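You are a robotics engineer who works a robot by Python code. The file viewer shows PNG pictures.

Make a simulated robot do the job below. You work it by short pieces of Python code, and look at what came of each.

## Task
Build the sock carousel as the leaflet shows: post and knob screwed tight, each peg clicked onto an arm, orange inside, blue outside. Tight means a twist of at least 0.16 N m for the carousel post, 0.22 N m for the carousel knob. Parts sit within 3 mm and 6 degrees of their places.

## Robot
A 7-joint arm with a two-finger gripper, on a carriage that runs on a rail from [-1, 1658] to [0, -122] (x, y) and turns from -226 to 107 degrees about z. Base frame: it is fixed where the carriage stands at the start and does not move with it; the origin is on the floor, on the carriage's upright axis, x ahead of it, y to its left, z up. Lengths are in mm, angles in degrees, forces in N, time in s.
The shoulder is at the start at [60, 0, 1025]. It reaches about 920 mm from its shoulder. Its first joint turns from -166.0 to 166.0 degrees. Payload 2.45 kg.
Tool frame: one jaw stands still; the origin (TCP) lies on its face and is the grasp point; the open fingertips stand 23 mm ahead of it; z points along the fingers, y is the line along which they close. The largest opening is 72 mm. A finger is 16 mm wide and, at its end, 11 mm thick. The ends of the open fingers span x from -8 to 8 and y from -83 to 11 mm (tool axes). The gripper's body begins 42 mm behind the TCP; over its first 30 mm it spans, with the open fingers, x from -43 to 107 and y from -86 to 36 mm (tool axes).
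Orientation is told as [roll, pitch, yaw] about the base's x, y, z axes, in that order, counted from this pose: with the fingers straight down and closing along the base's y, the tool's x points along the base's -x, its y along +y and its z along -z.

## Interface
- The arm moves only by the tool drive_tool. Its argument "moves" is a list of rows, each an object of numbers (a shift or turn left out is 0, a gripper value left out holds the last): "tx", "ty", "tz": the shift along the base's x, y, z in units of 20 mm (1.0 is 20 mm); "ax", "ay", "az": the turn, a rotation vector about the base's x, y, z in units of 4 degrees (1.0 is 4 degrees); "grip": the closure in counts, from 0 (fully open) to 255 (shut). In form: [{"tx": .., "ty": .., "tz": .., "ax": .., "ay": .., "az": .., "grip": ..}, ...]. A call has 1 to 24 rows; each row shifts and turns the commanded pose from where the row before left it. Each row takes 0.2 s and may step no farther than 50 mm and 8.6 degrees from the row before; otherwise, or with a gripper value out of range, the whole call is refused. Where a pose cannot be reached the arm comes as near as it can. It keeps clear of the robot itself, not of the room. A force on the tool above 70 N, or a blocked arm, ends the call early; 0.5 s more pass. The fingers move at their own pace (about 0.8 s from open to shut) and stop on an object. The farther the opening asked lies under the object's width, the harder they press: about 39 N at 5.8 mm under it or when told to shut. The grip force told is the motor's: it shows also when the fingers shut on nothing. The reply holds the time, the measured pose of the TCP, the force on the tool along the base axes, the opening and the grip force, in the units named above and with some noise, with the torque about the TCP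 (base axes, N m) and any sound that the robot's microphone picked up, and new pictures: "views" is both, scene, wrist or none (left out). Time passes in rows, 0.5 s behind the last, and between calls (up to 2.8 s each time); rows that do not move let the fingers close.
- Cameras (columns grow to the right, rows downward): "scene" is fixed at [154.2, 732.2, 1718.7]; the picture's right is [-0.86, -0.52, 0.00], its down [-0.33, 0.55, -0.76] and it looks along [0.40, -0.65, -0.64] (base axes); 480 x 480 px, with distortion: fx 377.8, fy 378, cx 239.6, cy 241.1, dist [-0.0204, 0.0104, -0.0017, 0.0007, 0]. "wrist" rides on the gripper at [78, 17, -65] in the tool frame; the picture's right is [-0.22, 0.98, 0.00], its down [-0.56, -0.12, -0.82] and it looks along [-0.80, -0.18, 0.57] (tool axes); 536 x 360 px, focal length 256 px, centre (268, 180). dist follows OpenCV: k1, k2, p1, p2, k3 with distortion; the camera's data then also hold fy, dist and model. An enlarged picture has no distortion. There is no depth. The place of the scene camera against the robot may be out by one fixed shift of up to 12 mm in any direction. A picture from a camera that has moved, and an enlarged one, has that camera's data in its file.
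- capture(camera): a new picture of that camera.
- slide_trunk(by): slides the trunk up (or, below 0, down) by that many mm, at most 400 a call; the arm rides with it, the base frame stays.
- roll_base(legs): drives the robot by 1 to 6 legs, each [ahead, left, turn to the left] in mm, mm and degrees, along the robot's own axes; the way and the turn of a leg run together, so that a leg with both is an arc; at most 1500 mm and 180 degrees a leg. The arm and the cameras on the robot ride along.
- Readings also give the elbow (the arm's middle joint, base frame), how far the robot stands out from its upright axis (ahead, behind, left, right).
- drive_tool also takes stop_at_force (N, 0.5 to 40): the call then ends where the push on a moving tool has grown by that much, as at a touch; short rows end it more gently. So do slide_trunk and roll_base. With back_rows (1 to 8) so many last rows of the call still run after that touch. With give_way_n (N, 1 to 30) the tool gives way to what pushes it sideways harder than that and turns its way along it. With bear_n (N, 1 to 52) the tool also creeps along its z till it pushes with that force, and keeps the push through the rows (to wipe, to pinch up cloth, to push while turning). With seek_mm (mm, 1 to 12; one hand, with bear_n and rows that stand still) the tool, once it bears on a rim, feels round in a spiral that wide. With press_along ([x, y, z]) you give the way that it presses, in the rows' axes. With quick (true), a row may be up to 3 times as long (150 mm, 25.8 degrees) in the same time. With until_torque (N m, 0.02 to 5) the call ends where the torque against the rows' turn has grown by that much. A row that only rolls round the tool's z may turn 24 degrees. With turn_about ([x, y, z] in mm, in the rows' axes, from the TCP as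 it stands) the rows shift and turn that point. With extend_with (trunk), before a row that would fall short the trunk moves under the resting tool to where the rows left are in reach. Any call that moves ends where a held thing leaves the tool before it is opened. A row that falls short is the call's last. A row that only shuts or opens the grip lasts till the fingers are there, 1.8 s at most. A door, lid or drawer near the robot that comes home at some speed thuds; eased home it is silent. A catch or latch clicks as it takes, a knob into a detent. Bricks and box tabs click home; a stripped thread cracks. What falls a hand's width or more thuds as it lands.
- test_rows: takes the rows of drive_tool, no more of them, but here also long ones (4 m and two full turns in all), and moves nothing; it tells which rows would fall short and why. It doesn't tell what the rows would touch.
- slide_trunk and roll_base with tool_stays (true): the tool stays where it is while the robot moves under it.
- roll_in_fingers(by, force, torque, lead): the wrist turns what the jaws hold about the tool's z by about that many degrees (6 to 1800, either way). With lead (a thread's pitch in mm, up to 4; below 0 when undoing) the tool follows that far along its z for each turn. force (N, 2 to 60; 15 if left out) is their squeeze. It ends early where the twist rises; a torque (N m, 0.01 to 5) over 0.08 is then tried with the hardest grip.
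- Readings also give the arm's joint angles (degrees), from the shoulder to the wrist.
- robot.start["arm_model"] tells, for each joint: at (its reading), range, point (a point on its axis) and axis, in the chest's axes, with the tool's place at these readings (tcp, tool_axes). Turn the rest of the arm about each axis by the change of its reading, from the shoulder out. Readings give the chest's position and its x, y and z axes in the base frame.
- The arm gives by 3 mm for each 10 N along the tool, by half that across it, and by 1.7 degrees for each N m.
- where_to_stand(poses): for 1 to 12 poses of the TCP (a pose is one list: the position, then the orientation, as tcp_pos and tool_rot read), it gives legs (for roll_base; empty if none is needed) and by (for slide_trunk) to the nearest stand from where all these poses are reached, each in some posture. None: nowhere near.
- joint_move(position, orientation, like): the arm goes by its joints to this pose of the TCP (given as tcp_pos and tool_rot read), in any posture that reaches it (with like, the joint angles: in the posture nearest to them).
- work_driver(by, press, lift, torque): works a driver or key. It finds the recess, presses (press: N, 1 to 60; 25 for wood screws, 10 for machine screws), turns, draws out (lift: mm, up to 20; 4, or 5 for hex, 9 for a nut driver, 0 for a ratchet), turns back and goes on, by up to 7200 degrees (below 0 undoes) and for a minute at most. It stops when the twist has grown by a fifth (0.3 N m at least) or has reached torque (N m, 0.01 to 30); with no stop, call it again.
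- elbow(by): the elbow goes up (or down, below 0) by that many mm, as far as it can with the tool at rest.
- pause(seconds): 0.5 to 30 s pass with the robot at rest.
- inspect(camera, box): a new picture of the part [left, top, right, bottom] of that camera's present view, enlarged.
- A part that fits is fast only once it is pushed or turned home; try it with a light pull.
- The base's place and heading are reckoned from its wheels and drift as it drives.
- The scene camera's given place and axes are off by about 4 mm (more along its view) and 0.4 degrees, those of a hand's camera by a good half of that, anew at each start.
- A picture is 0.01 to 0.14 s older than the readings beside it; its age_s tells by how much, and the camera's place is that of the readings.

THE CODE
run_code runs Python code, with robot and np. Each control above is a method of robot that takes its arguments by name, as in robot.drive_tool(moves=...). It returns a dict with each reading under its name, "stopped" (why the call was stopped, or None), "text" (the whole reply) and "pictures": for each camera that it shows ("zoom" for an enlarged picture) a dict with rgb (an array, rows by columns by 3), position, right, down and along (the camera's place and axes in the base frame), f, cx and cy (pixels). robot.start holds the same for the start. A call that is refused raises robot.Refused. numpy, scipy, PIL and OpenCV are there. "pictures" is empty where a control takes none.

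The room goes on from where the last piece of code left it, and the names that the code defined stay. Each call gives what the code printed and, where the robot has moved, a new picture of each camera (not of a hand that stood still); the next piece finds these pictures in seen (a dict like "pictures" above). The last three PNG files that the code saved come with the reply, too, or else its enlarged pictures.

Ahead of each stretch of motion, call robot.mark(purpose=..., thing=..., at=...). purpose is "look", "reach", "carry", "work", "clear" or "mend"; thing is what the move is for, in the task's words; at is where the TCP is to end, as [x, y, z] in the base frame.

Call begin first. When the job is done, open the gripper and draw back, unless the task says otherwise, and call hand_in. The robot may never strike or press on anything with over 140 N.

Request:
begin()

```text
The code runs in /workdir/runs/start0.
clock: 0.0
tcp_pos: [192.3, -389.4, 1147.2]
tool_rot: [-0.1, 0.0, 0.0]
force: [0.6, 0.0, 0.2]
torque: [-0.02, 0.03, -0.01]
grip_width: 71.8
grip_force: 0.1
joint angles: [70.8, 8.5, -0.5, 104.8, -22.3, 78.8, -93.6]
elbow: [92.7, -91.3, 1420.1]
trunk travel left (down, up): [-508.0, 82.0]
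robot x, y, heading: [1.4, 0.8, 0.2]
stands out: [251.0, 228.0, 1868.0, 475.0]
chest position: [-0.3, -0.2, 1026.3]
chest axes: [[1.0, 0.0, 0.0], [0.0, 1.0, 0.0], [0.0, 0.0, 1.0]]
at 0 s; pictures: scene, wrist
```

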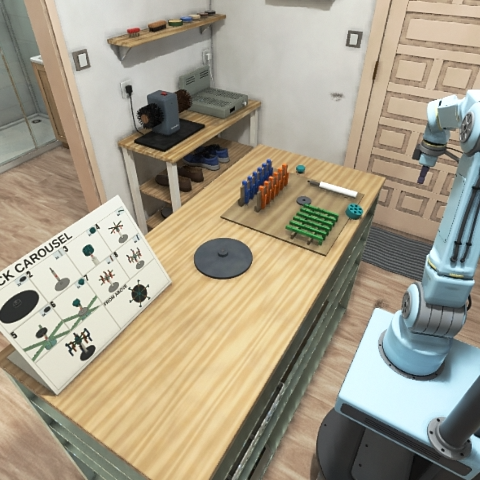

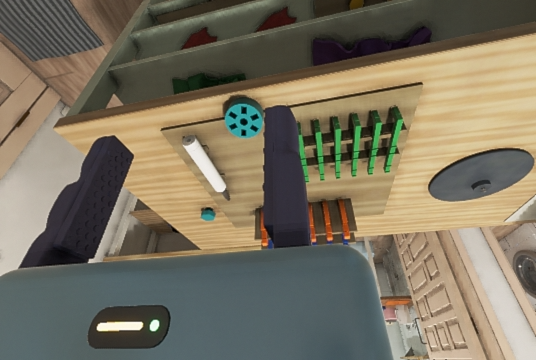

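```python
from PIL import Image
print(robot.start.keys())
print(robot.start['arm_model'])
for k,v in robot.start['pictures'].items():
    print(k,{a:b for a,b in v.items() if a!='rgb'})
def save(p,name): Image.fromarray(p['rgb']).save(name)
r=robot.inspect(camera='scene',box=[0,190,180,400]); save(r['pictures']['zoom'],'a.png'); print(r['pictures']['zoom']['rgb'].shape)
r=robot.inspect(camera='scene',box=[210,135,380,275]); save(r['pictures']['zoom'],'b.png')
print(r['text'])
```

```text
dict_keys(['stopped', 'text', 'clock', 'tcp_pos', 'tool_rot', 'force', 'torque', 'grip_width', 'grip_force', 'joint angles', 'elbow', 'trunk travel left (down, up)', 'robot x, y, heading', 'stands out', 'chest position', 'chest axes', 'pictures', 'arm_model'])
{'at': [70.79, 8.5, -0.48, 104.77, -22.27, 78.84, -93.65], 'range': [[-164.0, 164.0], [-84.0, 118.0], [-147.0, 147.0], [2.0, 147.0], [-164.0, 164.0], [-164.0, 164.0], [-172.0, 172.0]], 'point': [[60.0, 0.0, -168.4], [60.0, 0.0, 0.0], [65.9, -17.0, 120.4], [91.9, -92.5, 395.8], [127.3, -197.0, 390.0], [192.2, -388.8, 302.9], [192.2, -388.8, 232.9]], 'axis': [[0.0, 0.0, -1.0], [0.9443, 0.329, 0.0], [0.0486, -0.1395, 0.989], [0.9471, 0.3211, -0.0012], [0.2945, -0.8702, -0.3951], [0.8643, -0.0553, -0.5], [0.0002, -0.0002, -1.0]], 'slides': [False, False, False, False, False, False, False], 'tcp': [192.3, -388.9, 121.3], 'tool_axes': [[-1.0, 0.0001, -0.0002], [0.0001, 1.0, -0.0002], [0.0002, -0.0002, -1.0]]}
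scene {'position': array([ 154.2,  732.2, 1718.7]), 'right': array([-0.8552, -0.5183,  0.    ]), 'down': array([-0.334 ,  0.5512, -0.7646]), 'along': array([ 0.3963, -0.6539, -0.6445]), 'f': 377.8, 'cx': 239.6, 'cy': 241.1, 'fy': 378.0, 'dist': array([-0.0204,  0.0104, -0.0017,  0.0007,  0.    ]), 'model': 'radial', 'age_s': 0.031}
wrist {'position': array([ 114. , -372.6, 1211.5]), 'right': array([2.167e-01, 9.762e-01, 7.000e-04]), 'down': array([ 0.5607, -0.1251,  0.8185]), 'along': array([ 0.7991, -0.1771, -0.5746]), 'f': 256.2, 'cx': 268.0, 'cy': 180.0, 'age_s': 0.047}
(480, 480, 3)
2.82 times; it has an f, cx and cy of its own
at 0 s; pictures: a.png, b.png
```

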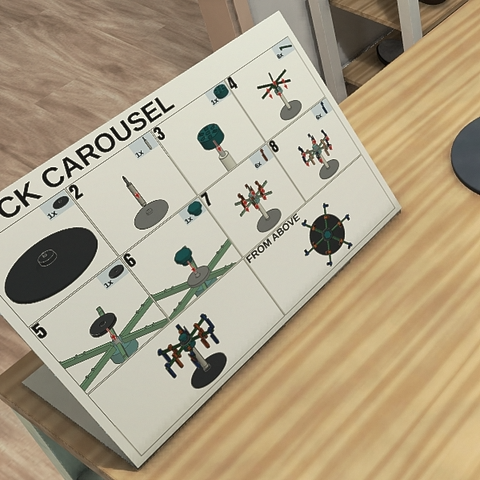

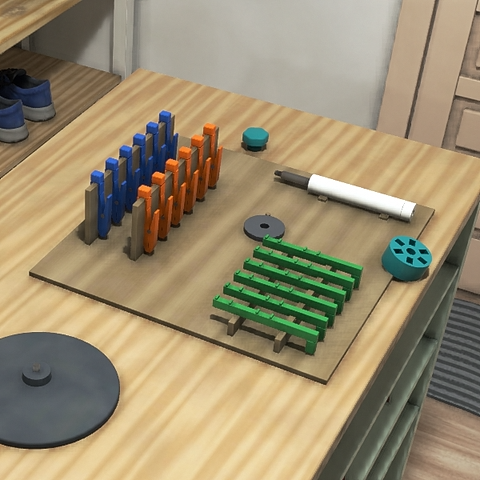

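```python
import cv2
def zoom(cam,box):
    r=robot.inspect(camera=cam,box=[int(b) for b in box]); return r['pictures']['zoom']
def mosaic(ims,name,cols=2,scale=1):
    ims=[np.array(Image.fromarray(i).resize((int(i.shape[1]*scale),int(i.shape[0]*scale)),Image.LANCZOS)) for i in ims]
    h=max(i.shape[0] for i in ims); w=max(i.shape[1] for i in ims)
    rows=(len(ims)+cols-1)//cols
    M=np.zeros((rows*h,cols*w,3),np.uint8)
    for k,i in enumerate(ims): M[(k//cols)*h:(k//cols)*h+i.shape[0],(k%cols)*w:(k%cols)*w+i.shape[1]]=i
    Image.fromarray(M).save(name)
cs=[(20,303),(57,275),(88,252),(115,226),(43,332),(80,310),(108,279),(135,258),(79,343),(140,293)]
ims=[zoom('scene',[max(0,c[0]-28),c[1]-28,max(0,c[0]-28)+56,c[1]+28])['rgb'] for c in cs]
mosaic(ims[:4],'a.png',2,1.3);mosaic(ims[4:8],'b.png',2,1.3);mosaic(ims[8:],'c.png',2,1.5)
```

```text
at 0 s; pictures: a.png, b.png, c.png
```

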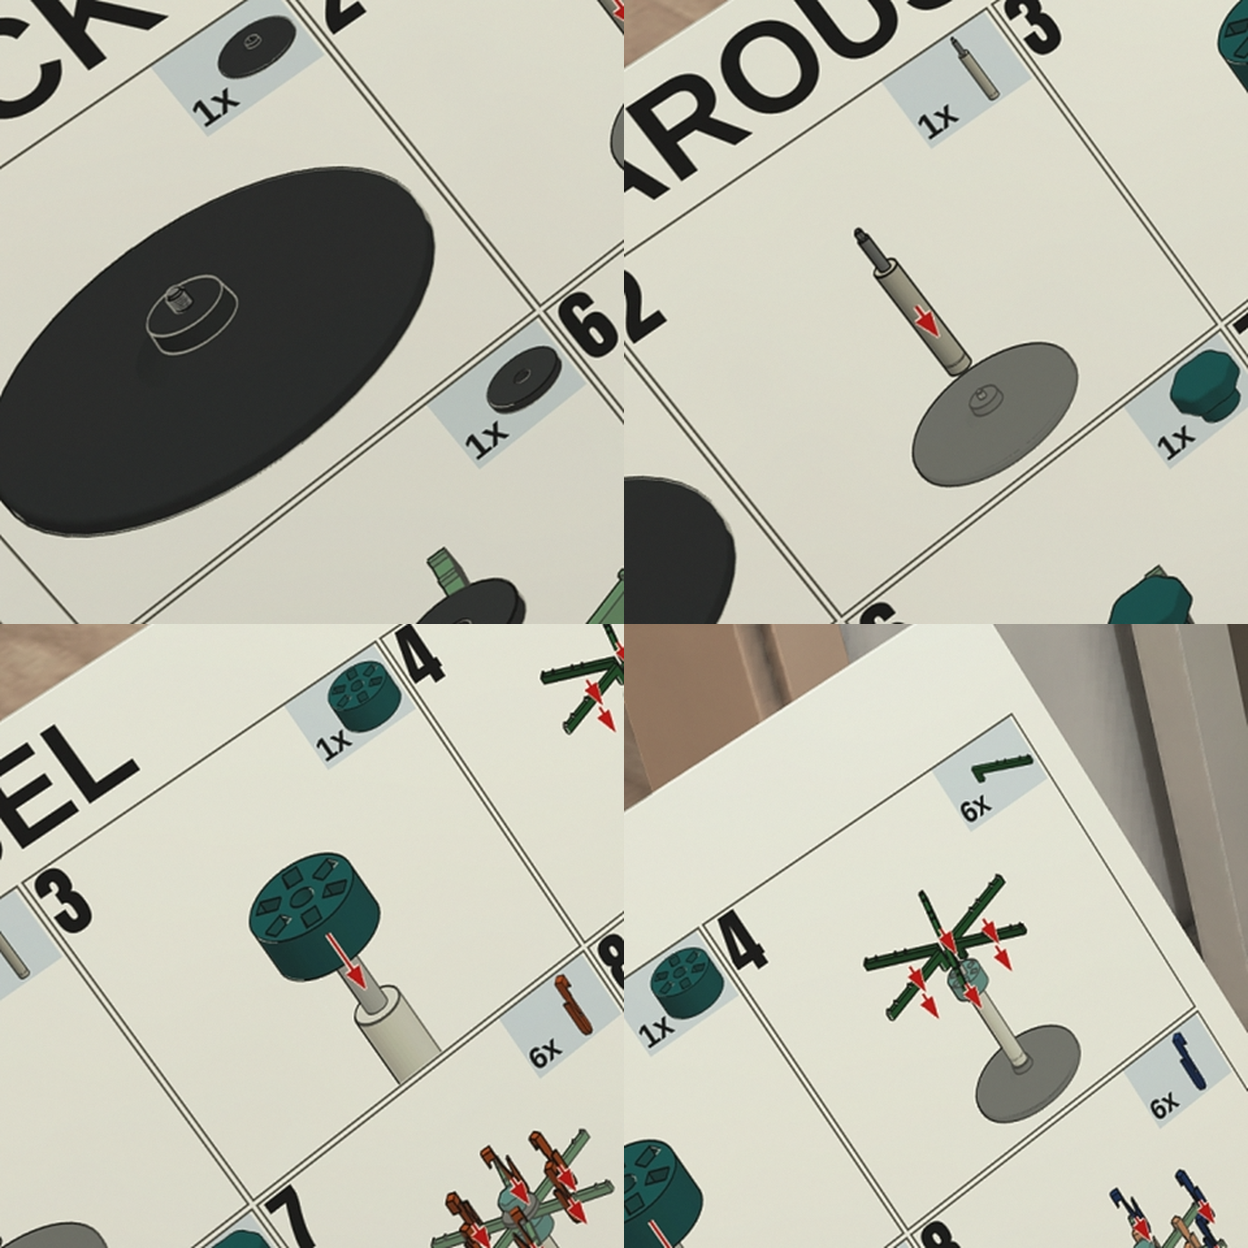

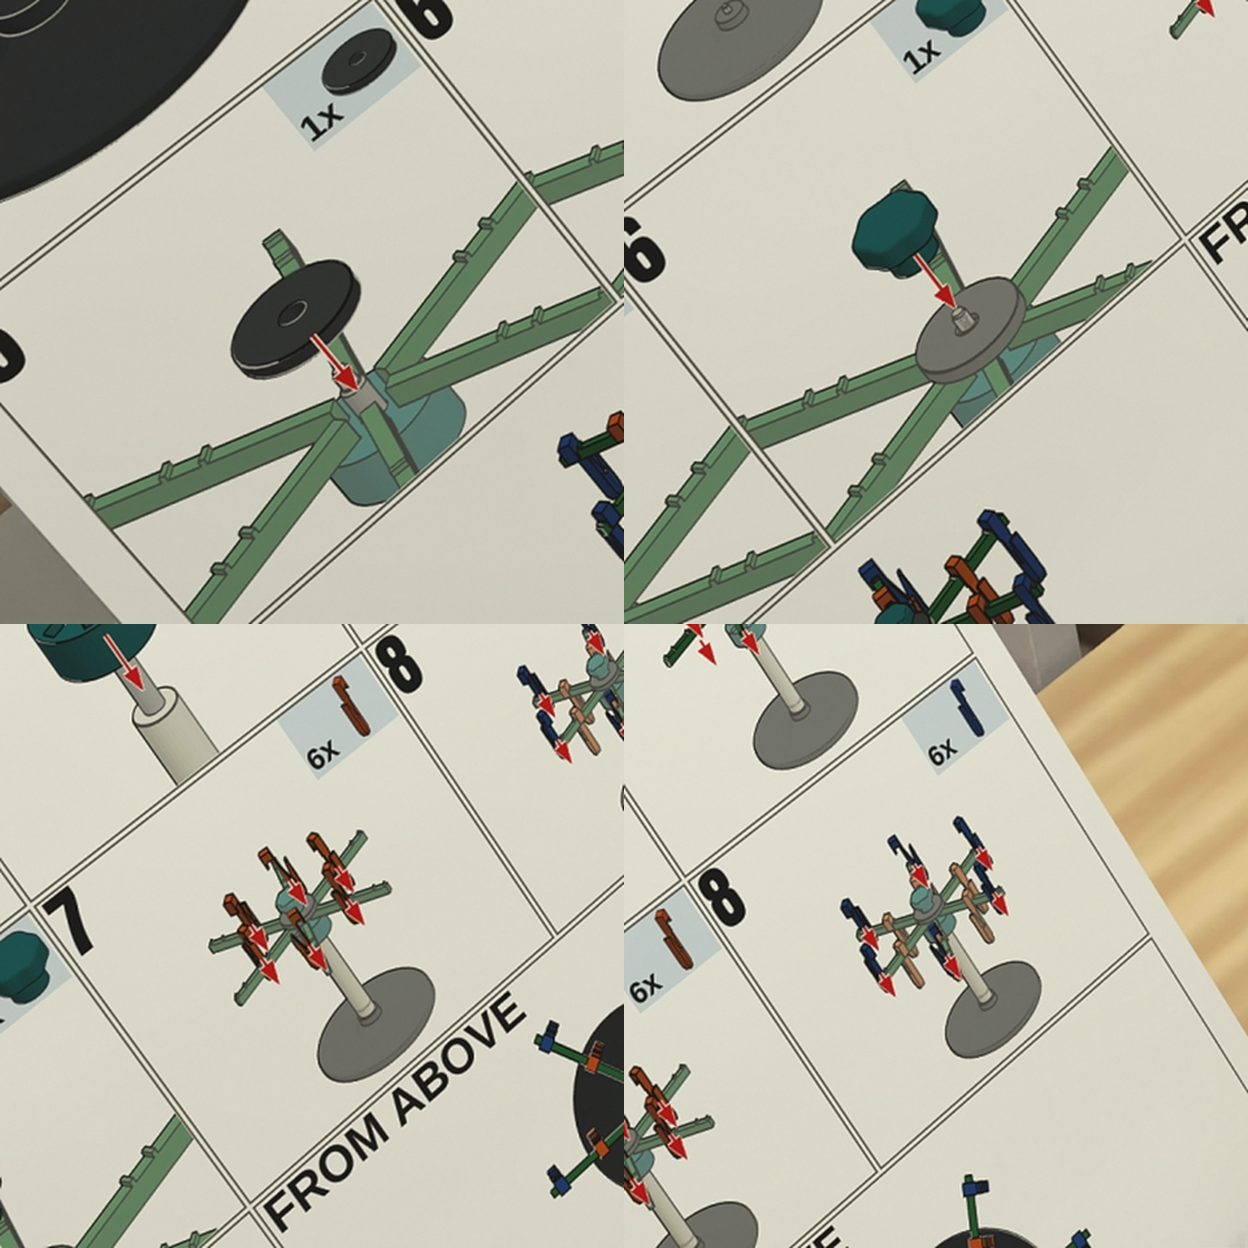

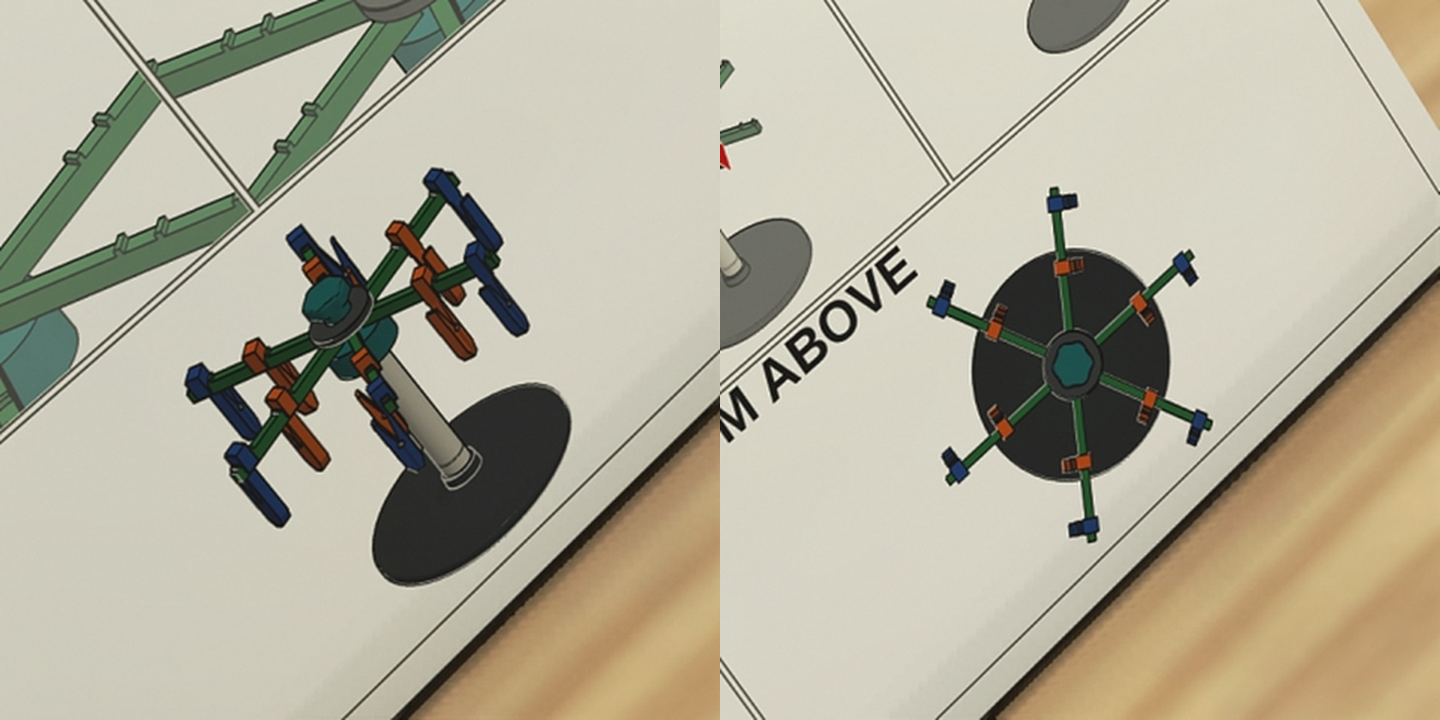

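```python
def zs(cam,c,h,hy=None):
    hy=hy or h
    return zoom(cam,[c[0]-h,c[1]-hy,c[0]+h,c[1]+hy])
ims=[zs('scene',c,h)['rgb'] for c,h in [((255,180),26),((273,187),26),((312,222),32),((335,190),34)]]
mosaic(ims,'a.png',2,1.4)
ims=[zs('scene',c,h)['rgb'] for c,h in [((223,257),34),((354,211),14),((302,185),24),((223,254),10)]]
mosaic(ims,'b.png',2,1.4)
ims=[zs('scene',c,h)['rgb'] for c,h in [((110,259),8),((137,237),8),((88,336),12),((71,349),12)]]
mosaic(ims,'c.png',2,1.4)
```

```text
at 0 s; pictures: a.png, b.png, c.png
```

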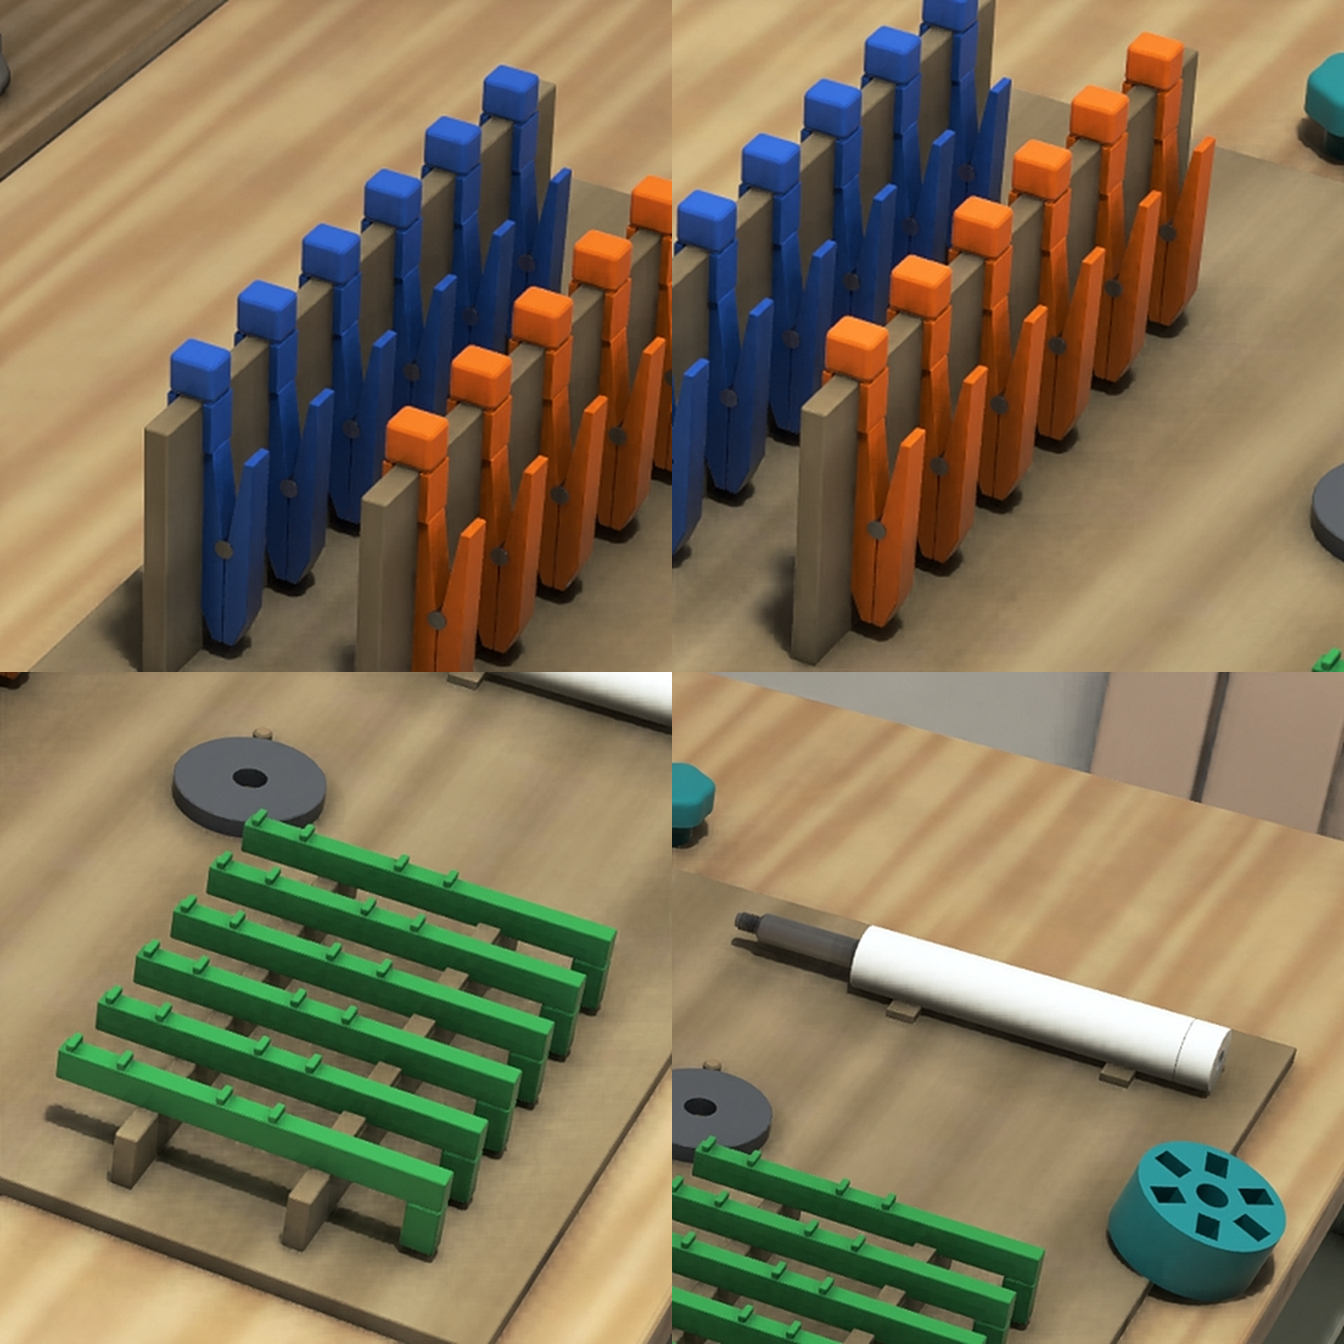

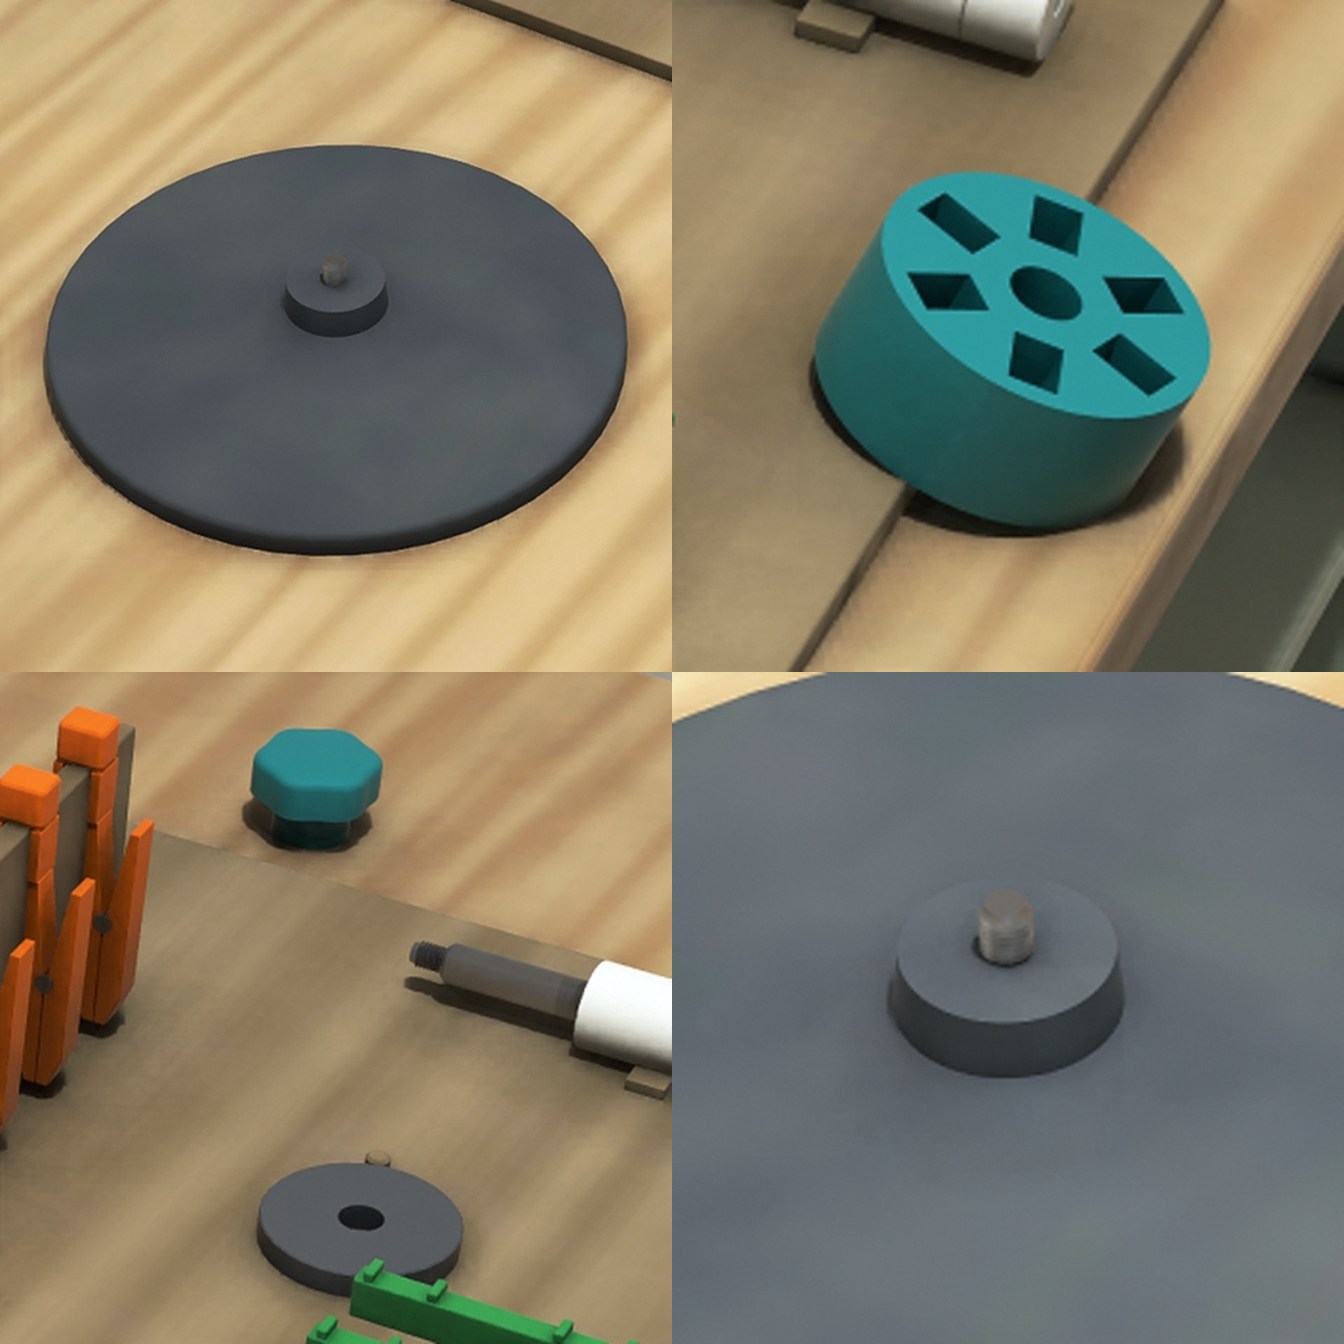

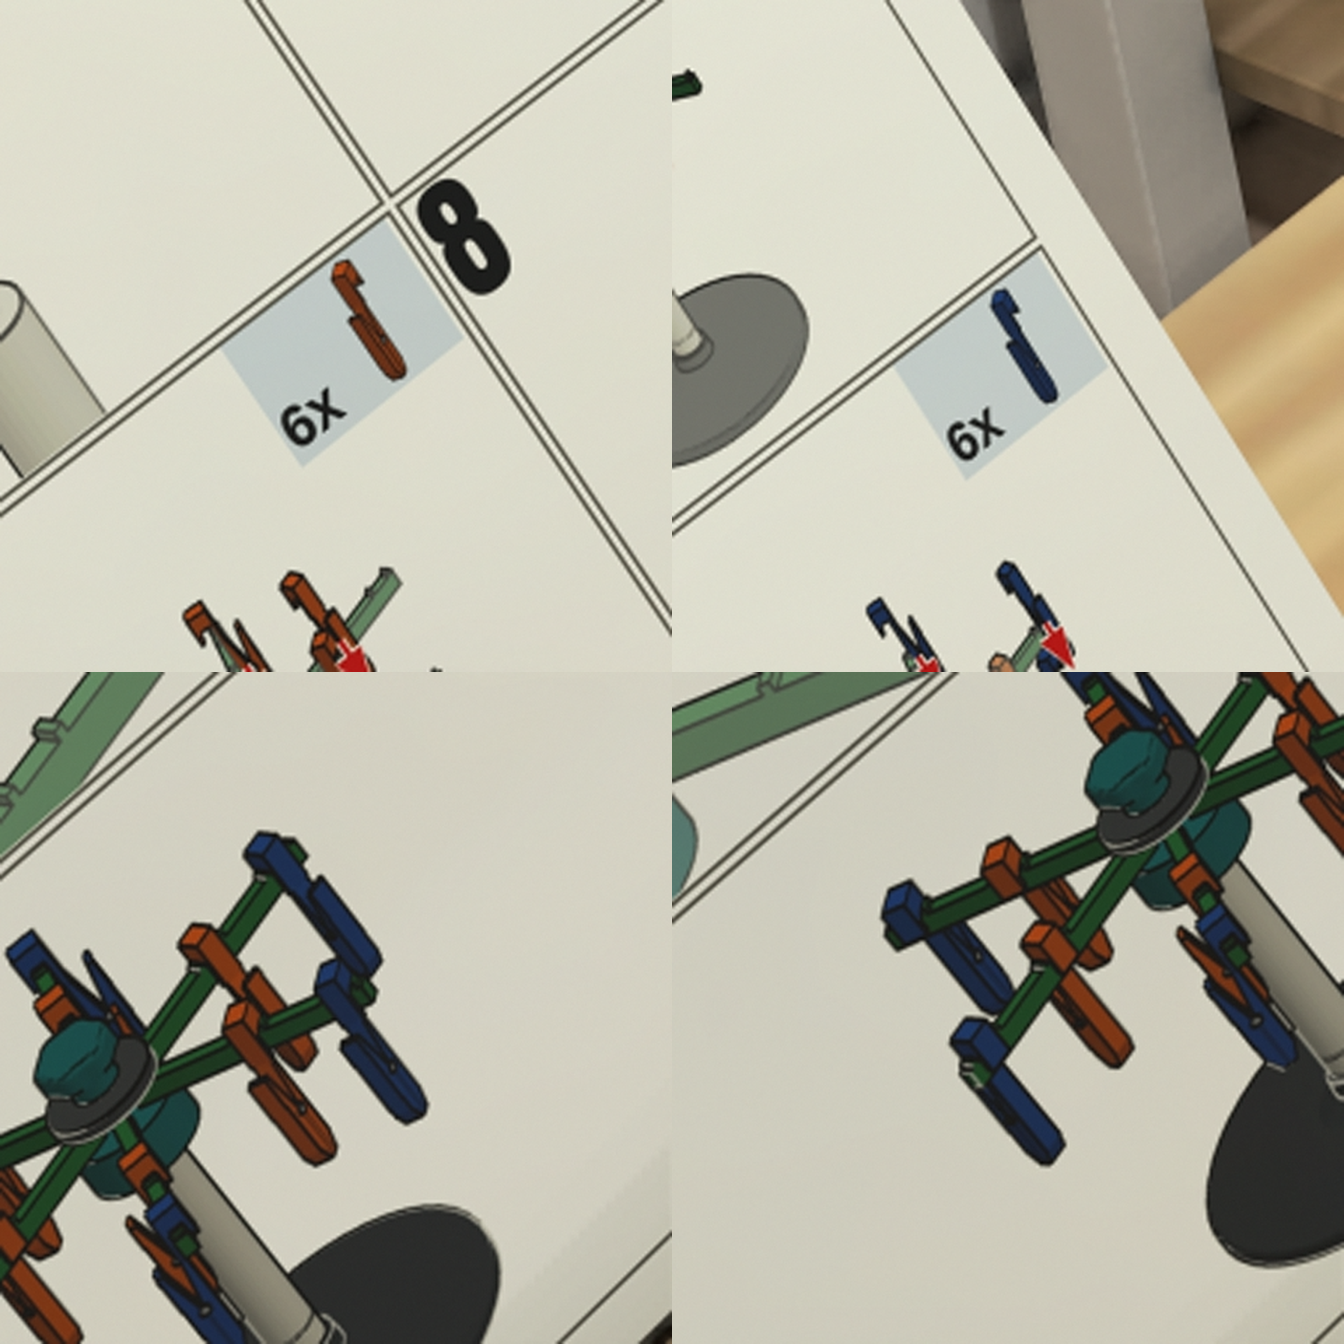

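```python
Z={}
def Zs(name,cam,c,h,hy=None):
    z=zs(cam,c,h,hy); Z[name]=z; return z
z=Zs('w_hub','wrist',(243,117),45,30); save(z,'a.png'); print(z['rgb'].shape,{a:b for a,b in z.items() if a!='rgb'})
z=Zs('w_post','wrist',(205,175),75,50); save(z,'b.png')
z=Zs('w_arms','wrist',(355,145),75,50); save(z,'c.png')
```

```text
(360, 536, 3) {'position': array([ 114. , -372.6, 1211.5]), 'right': array([2.167e-01, 9.762e-01, 7.000e-04]), 'down': array([ 0.5607, -0.1251,  0.8185]), 'along': array([ 0.7991, -0.1771, -0.5746]), 'f': 1525.6, 'cx': 416.9, 'cy': 555.2, 'age_s': 0.047}
at 0 s; pictures: a.png, b.png, c.png
```

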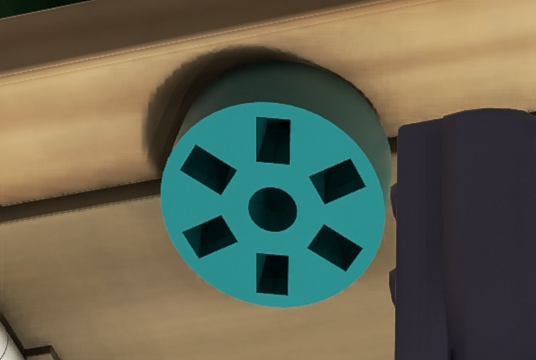

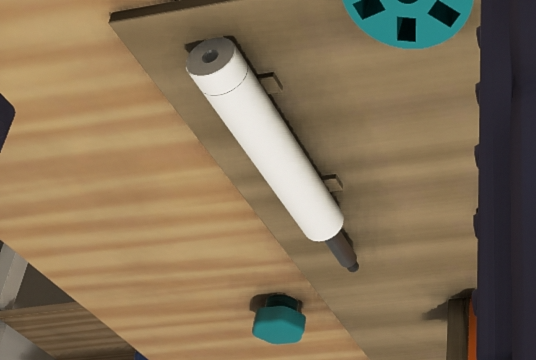

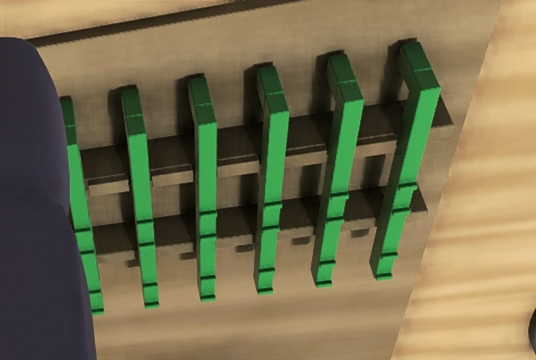

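```python
from scipy.spatial.transform import Rotation as Rot
from scipy.optimize import least_squares
np.set_printoptions(precision=2,suppress=True,linewidth=160)
def camR(p):
    M=np.array([p['right'],p['down'],p['along']]).T
    U,_,V=np.linalg.svd(M); return U@V
def ray(p,uv):
    x=(uv[0]-p['cx'])/p['f']; y=(uv[1]-p['cy'])/p.get('fy',p['f'])
    if 'dist' in p and p['dist'] is not None:
        K=np.eye(3); x,y=cv2.undistortPoints(np.array([[[x,y]]],float),K,np.array(p['dist'],float))[0,0]
    d=camR(p)@np.array([x,y,1.]); return np.array(p['position'],float),d/np.linalg.norm(d)
def proj(p,X):
    X=np.atleast_2d(np.array(X,float)); c=(X-p['position'])@camR(p)
    x=c[:,0]/c[:,2]; y=c[:,1]/c[:,2]
    if 'dist' in p and p['dist'] is not None:
        k1,k2,p1,p2,k3=p['dist']; r2=x*x+y*y; s=1+k1*r2+k2*r2**2+k3*r2**3
        x,y=x*s+2*p1*x*y+p2*(r2+2*x*x), y*s+p1*(r2+2*y*y)+2*p2*x*y
    return np.stack([x*p['f']+p['cx'],y*p.get('fy',p['f'])+p['cy']],1)
def onz(p,uv,z):
    o,d=ray(p,uv); return o+d*(z-o[2])/d[2]
def tri(obs):
    A=np.zeros((3,3));b=np.zeros(3);rs=[]
    for p,uv in obs:
        o,d=ray(p,uv); P=np.eye(3)-np.outer(d,d); A+=P;b+=P@o; rs.append((o,P))
    X=np.linalg.solve(A,b); return X,[round(float(np.linalg.norm(P@(X-o))),2) for o,P in rs]
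def show(z,name,s=2,pts=None,grid=50,lines=None):
    im=cv2.resize(z['rgb'],None,fx=s,fy=s,interpolation=cv2.INTER_CUBIC)
    if grid:
        for x in range(0,z['rgb'].shape[1],grid):
            cv2.line(im,(int((x+.5)*s),0),(int((x+.5)*s),8),(255,255,0),1); cv2.putText(im,str(x),(int(x*s)+2,20),0,0.4,(255,255,0),1)
        for y in range(0,z['rgb'].shape[0],grid):
            cv2.line(im,(0,int((y+.5)*s)),(8,int((y+.5)*s)),(255,255,0),1); cv2.putText(im,str(y),(10,int(y*s)+5),0,0.4,(255,255,0),1)
    if pts is not None:
        for u,v in pts:
            if abs(u)<5000 and abs(v)<5000: cv2.circle(im,(int(((u+.5)*s-.5)*16),int(((v+.5)*s-.5)*16)),20,(255,0,255),-1,cv2.LINE_AA,4)
    if lines is not None:
        for L in lines:
            cv2.polylines(im,[np.clip(((np.array(L)+.5)*s-.5)*16,-1e6,1e6).astype(np.int32)],False,(255,0,255),1,cv2.LINE_AA,4)
    if name: Image.fromarray(im).save(name)
    return im
z=Zs('s_hub','scene',(354,211),14); show(z,'a.png'); print({a:b for a,b in z.items() if a!='rgb'})
z=Zs('s_post','scene',(335,190),32); show(z,'b.png')
z=Zs('w_base','wrist',(482,175),54,36); show(z,'c.png')
```

```text
{'position': array([ 154.2,  732.2, 1718.7]), 'right': array([-0.86, -0.52,  0.  ]), 'down': array([-0.33,  0.55, -0.76]), 'along': array([ 0.4 , -0.65, -0.64]), 'f': 5915.8, 'cx': -1553.4, 'cy': 710.3, 'age_s': 0.031}
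at 0 s; pictures: a.png, b.png, c.png
```

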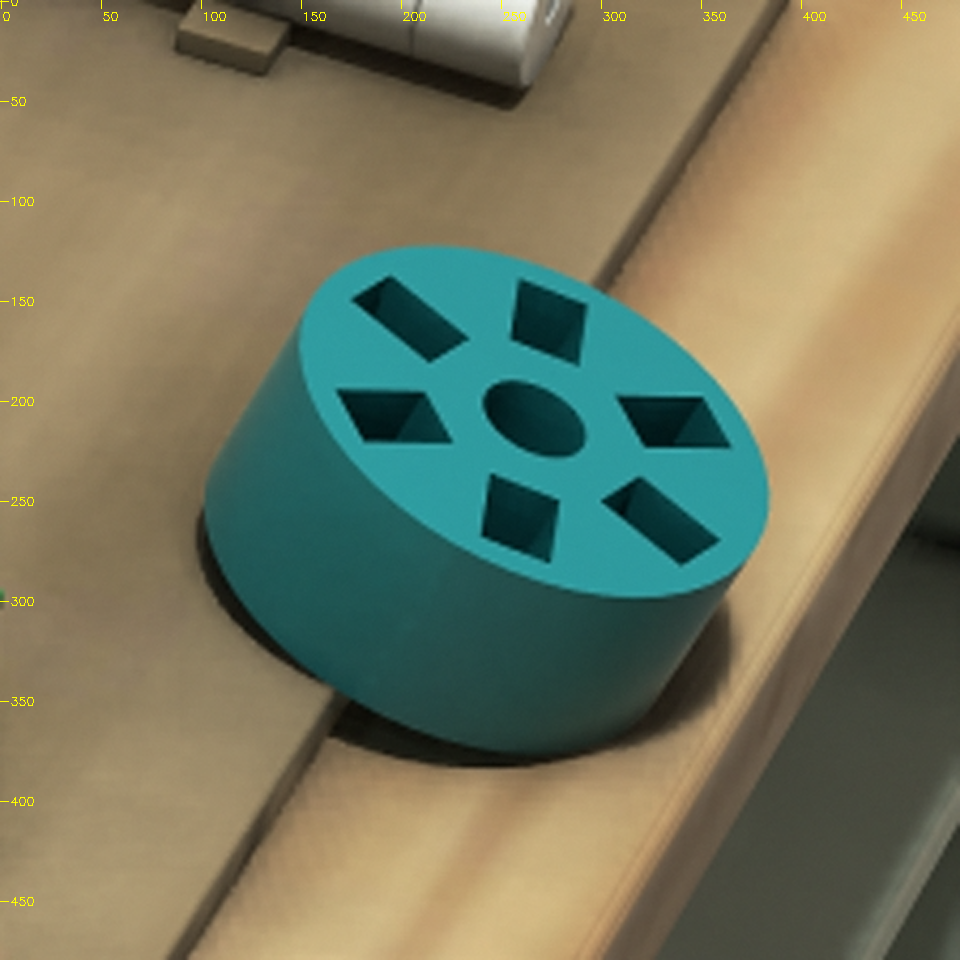

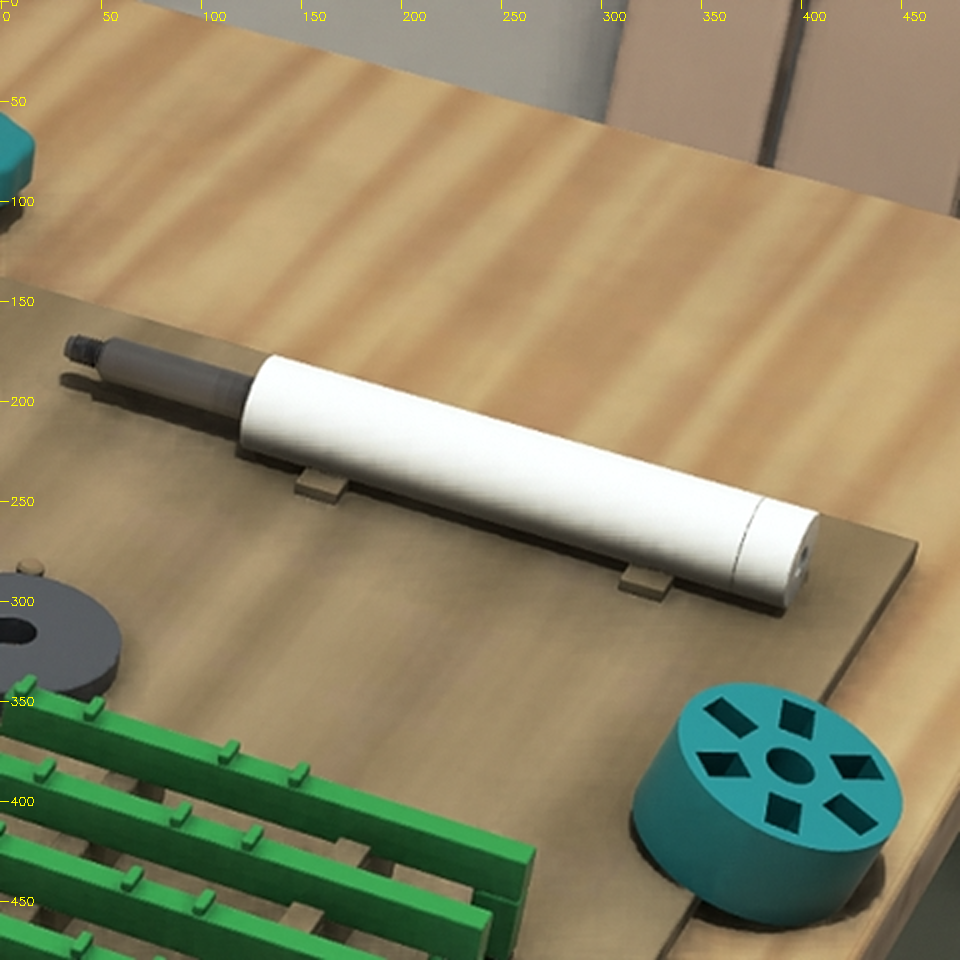

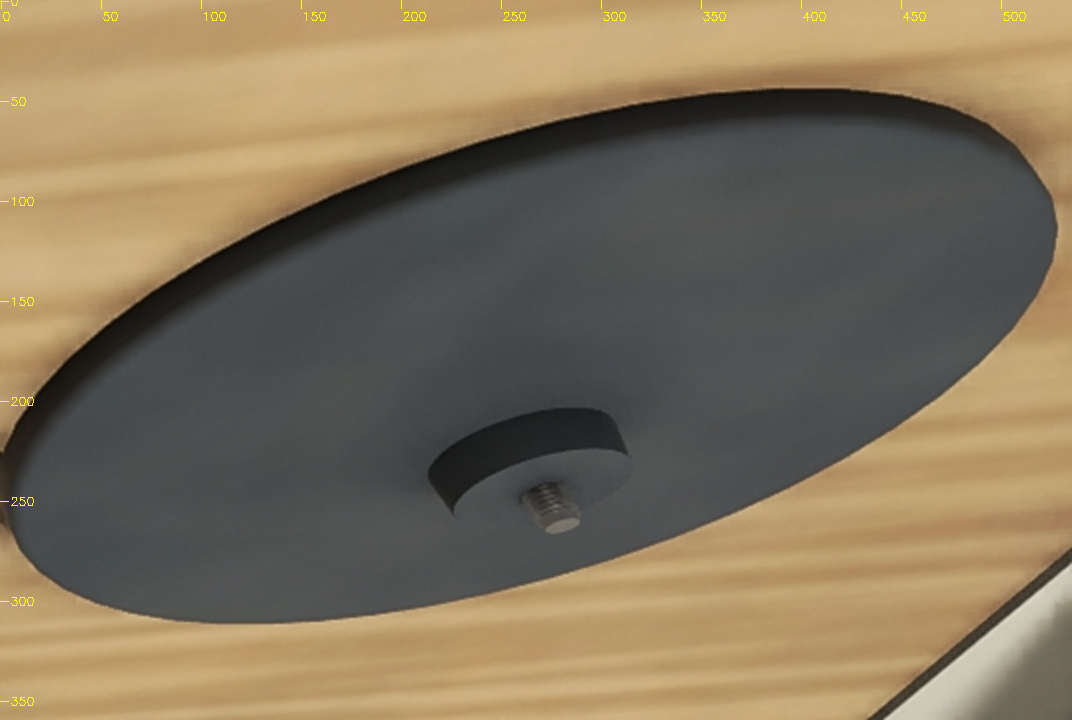

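```python
z=Zs('s_stud','scene',(223,254),10)
z=Zs('s_knob','scene',(302,185),24)
z=Zs('s_arms','scene',(312,222),32); show(z,'a.png')
P={}
P['hub']=[(Z['s_hub'],(266.5,209)),(Z['w_hub'],(272.5,209))]
P['stud']=[(Z['s_stud'],(334/1.4,(905-672)/1.4)),(Z['w_base'],(281,263))]
P['matcorner']=[(Z['s_post'],(458.5,270.5)),(Z['w_post'],(109,21))]
P['posthole']=[(Z['s_post'],(401,280)),(Z['w_post'],(210,56))]
P['posttip']=[(Z['s_post'],(33,173)),(Z['w_post'],(354,267))]
P['knob']=[(Z['s_knob'],(316/1.4,(760-672)/1.4)),(Z['w_post'],(279,329))]
for k,v in P.items(): print(k,tri(v))
z=Zs('w_pegs','wrist',(305,225),60,40); show(z,'b.png')
z=Zs('s_grip','scene',(428,160),30); show(z,'c.png',pts=proj(z,[[192.3,-389.4,1147.2],[192.3,-389.4+5,1147.2-23],[192.3,-389.4-77,1147.2-23]]))
```

```text
hub (array([ 378.73, -470.76,  905.79]), [2.29, 2.29])
stud (array([671.27, -18.15, 916.13]), [1.16, 1.16])
matcorner (array([ 390.01, -630.96,  878.06]), [2.69, 2.69])
posthole (array([ 409.55, -583.06,  892.87]), [2.06, 2.06])
posttip (array([ 619.67, -582.48,  892.78]), [1.9, 1.9])
knob (array([ 689.2 , -667.01,  896.35]), [2.32, 2.32])
at 0 s; pictures: a.png, b.png, c.png
```

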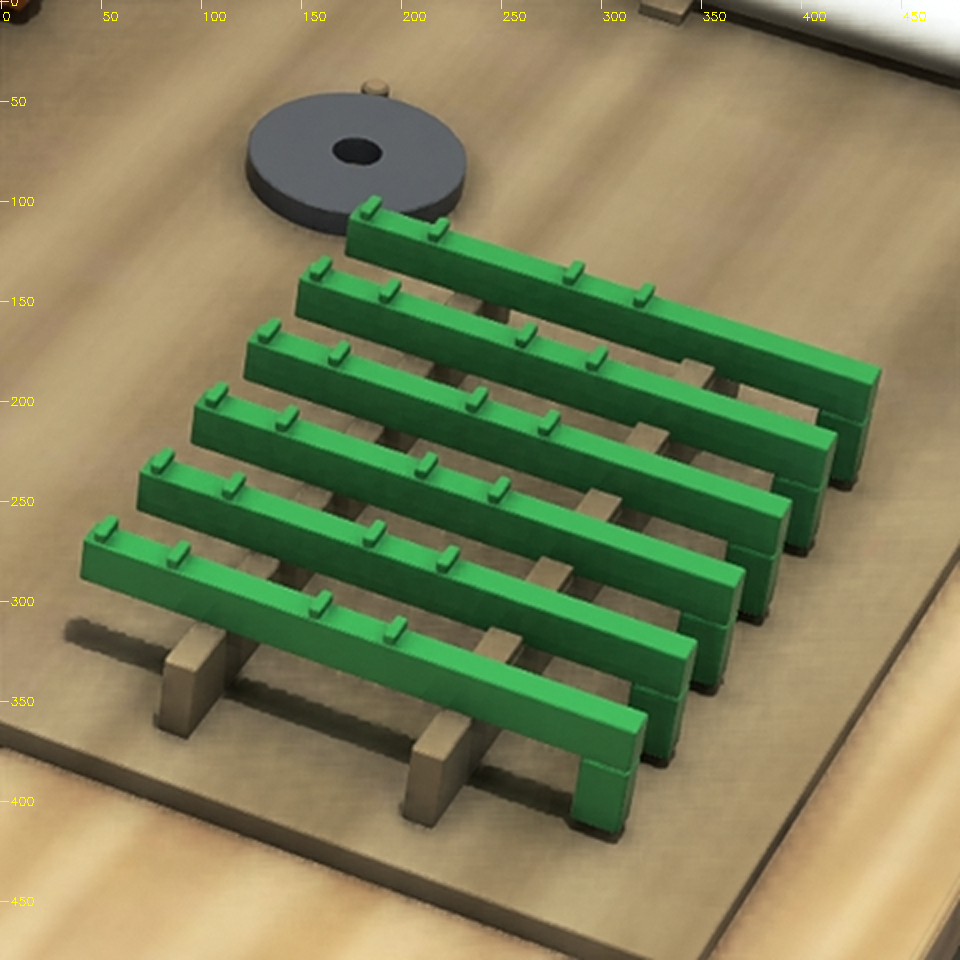

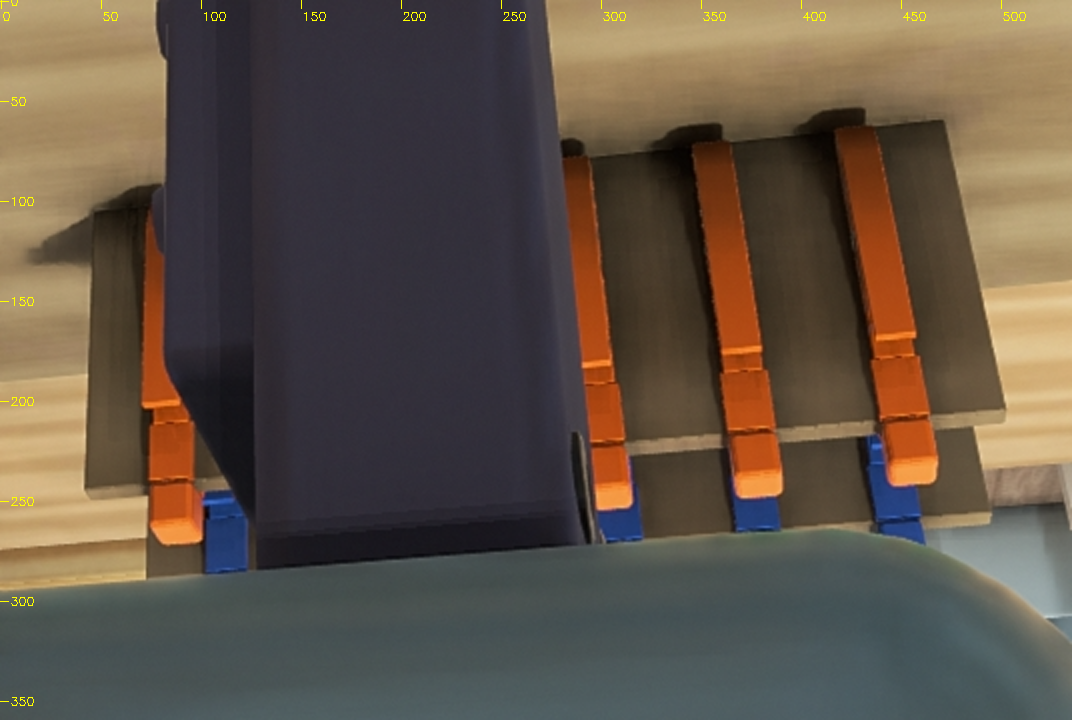

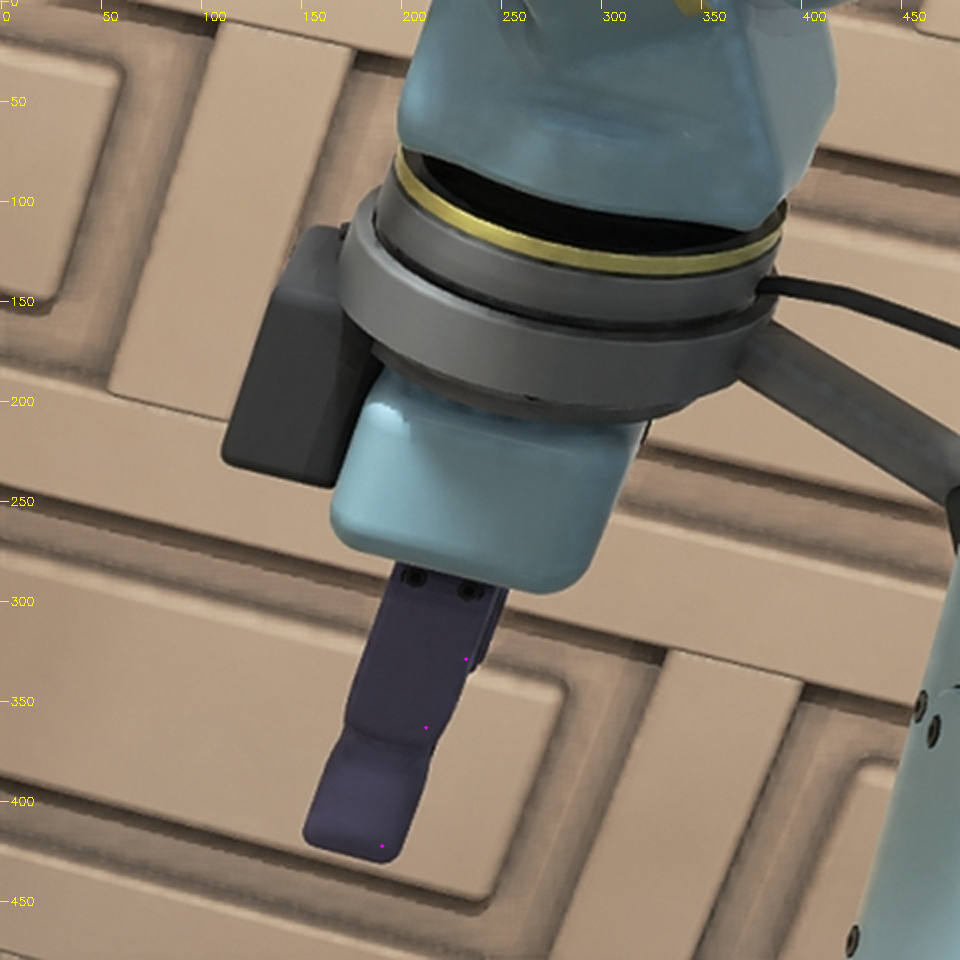

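```python
z=Zs('s_pegs','scene',(264,185),32); show(z,'a.png')
z=Z['w_arms']; show(z,'b.png')
z=Z['w_post']; show(z,'c.png')
for nm,ps in dict(knob=[[689,-667,915,0,0,0]],blue=[[740,-500,990,0,0,0]],post=[[520,-583,910,0,0,0]],top=[[671,-18,1130,0,0,0]],far=[[790,-18,1130,0,0,0]]).items():
    try: print(nm,robot.where_to_stand(poses=ps)['text'])
    except Exception as e: print(nm,e)
```

```text
knob legs: None
by: None
blue legs: None
by: None
post legs: [[0.1, -119.4, 0.0]]
by: 0.0
top legs: []
by: 0.0
far legs: None
by: None
at 0 s; pictures: scene, wrist, a.png, b.png, c.png
```

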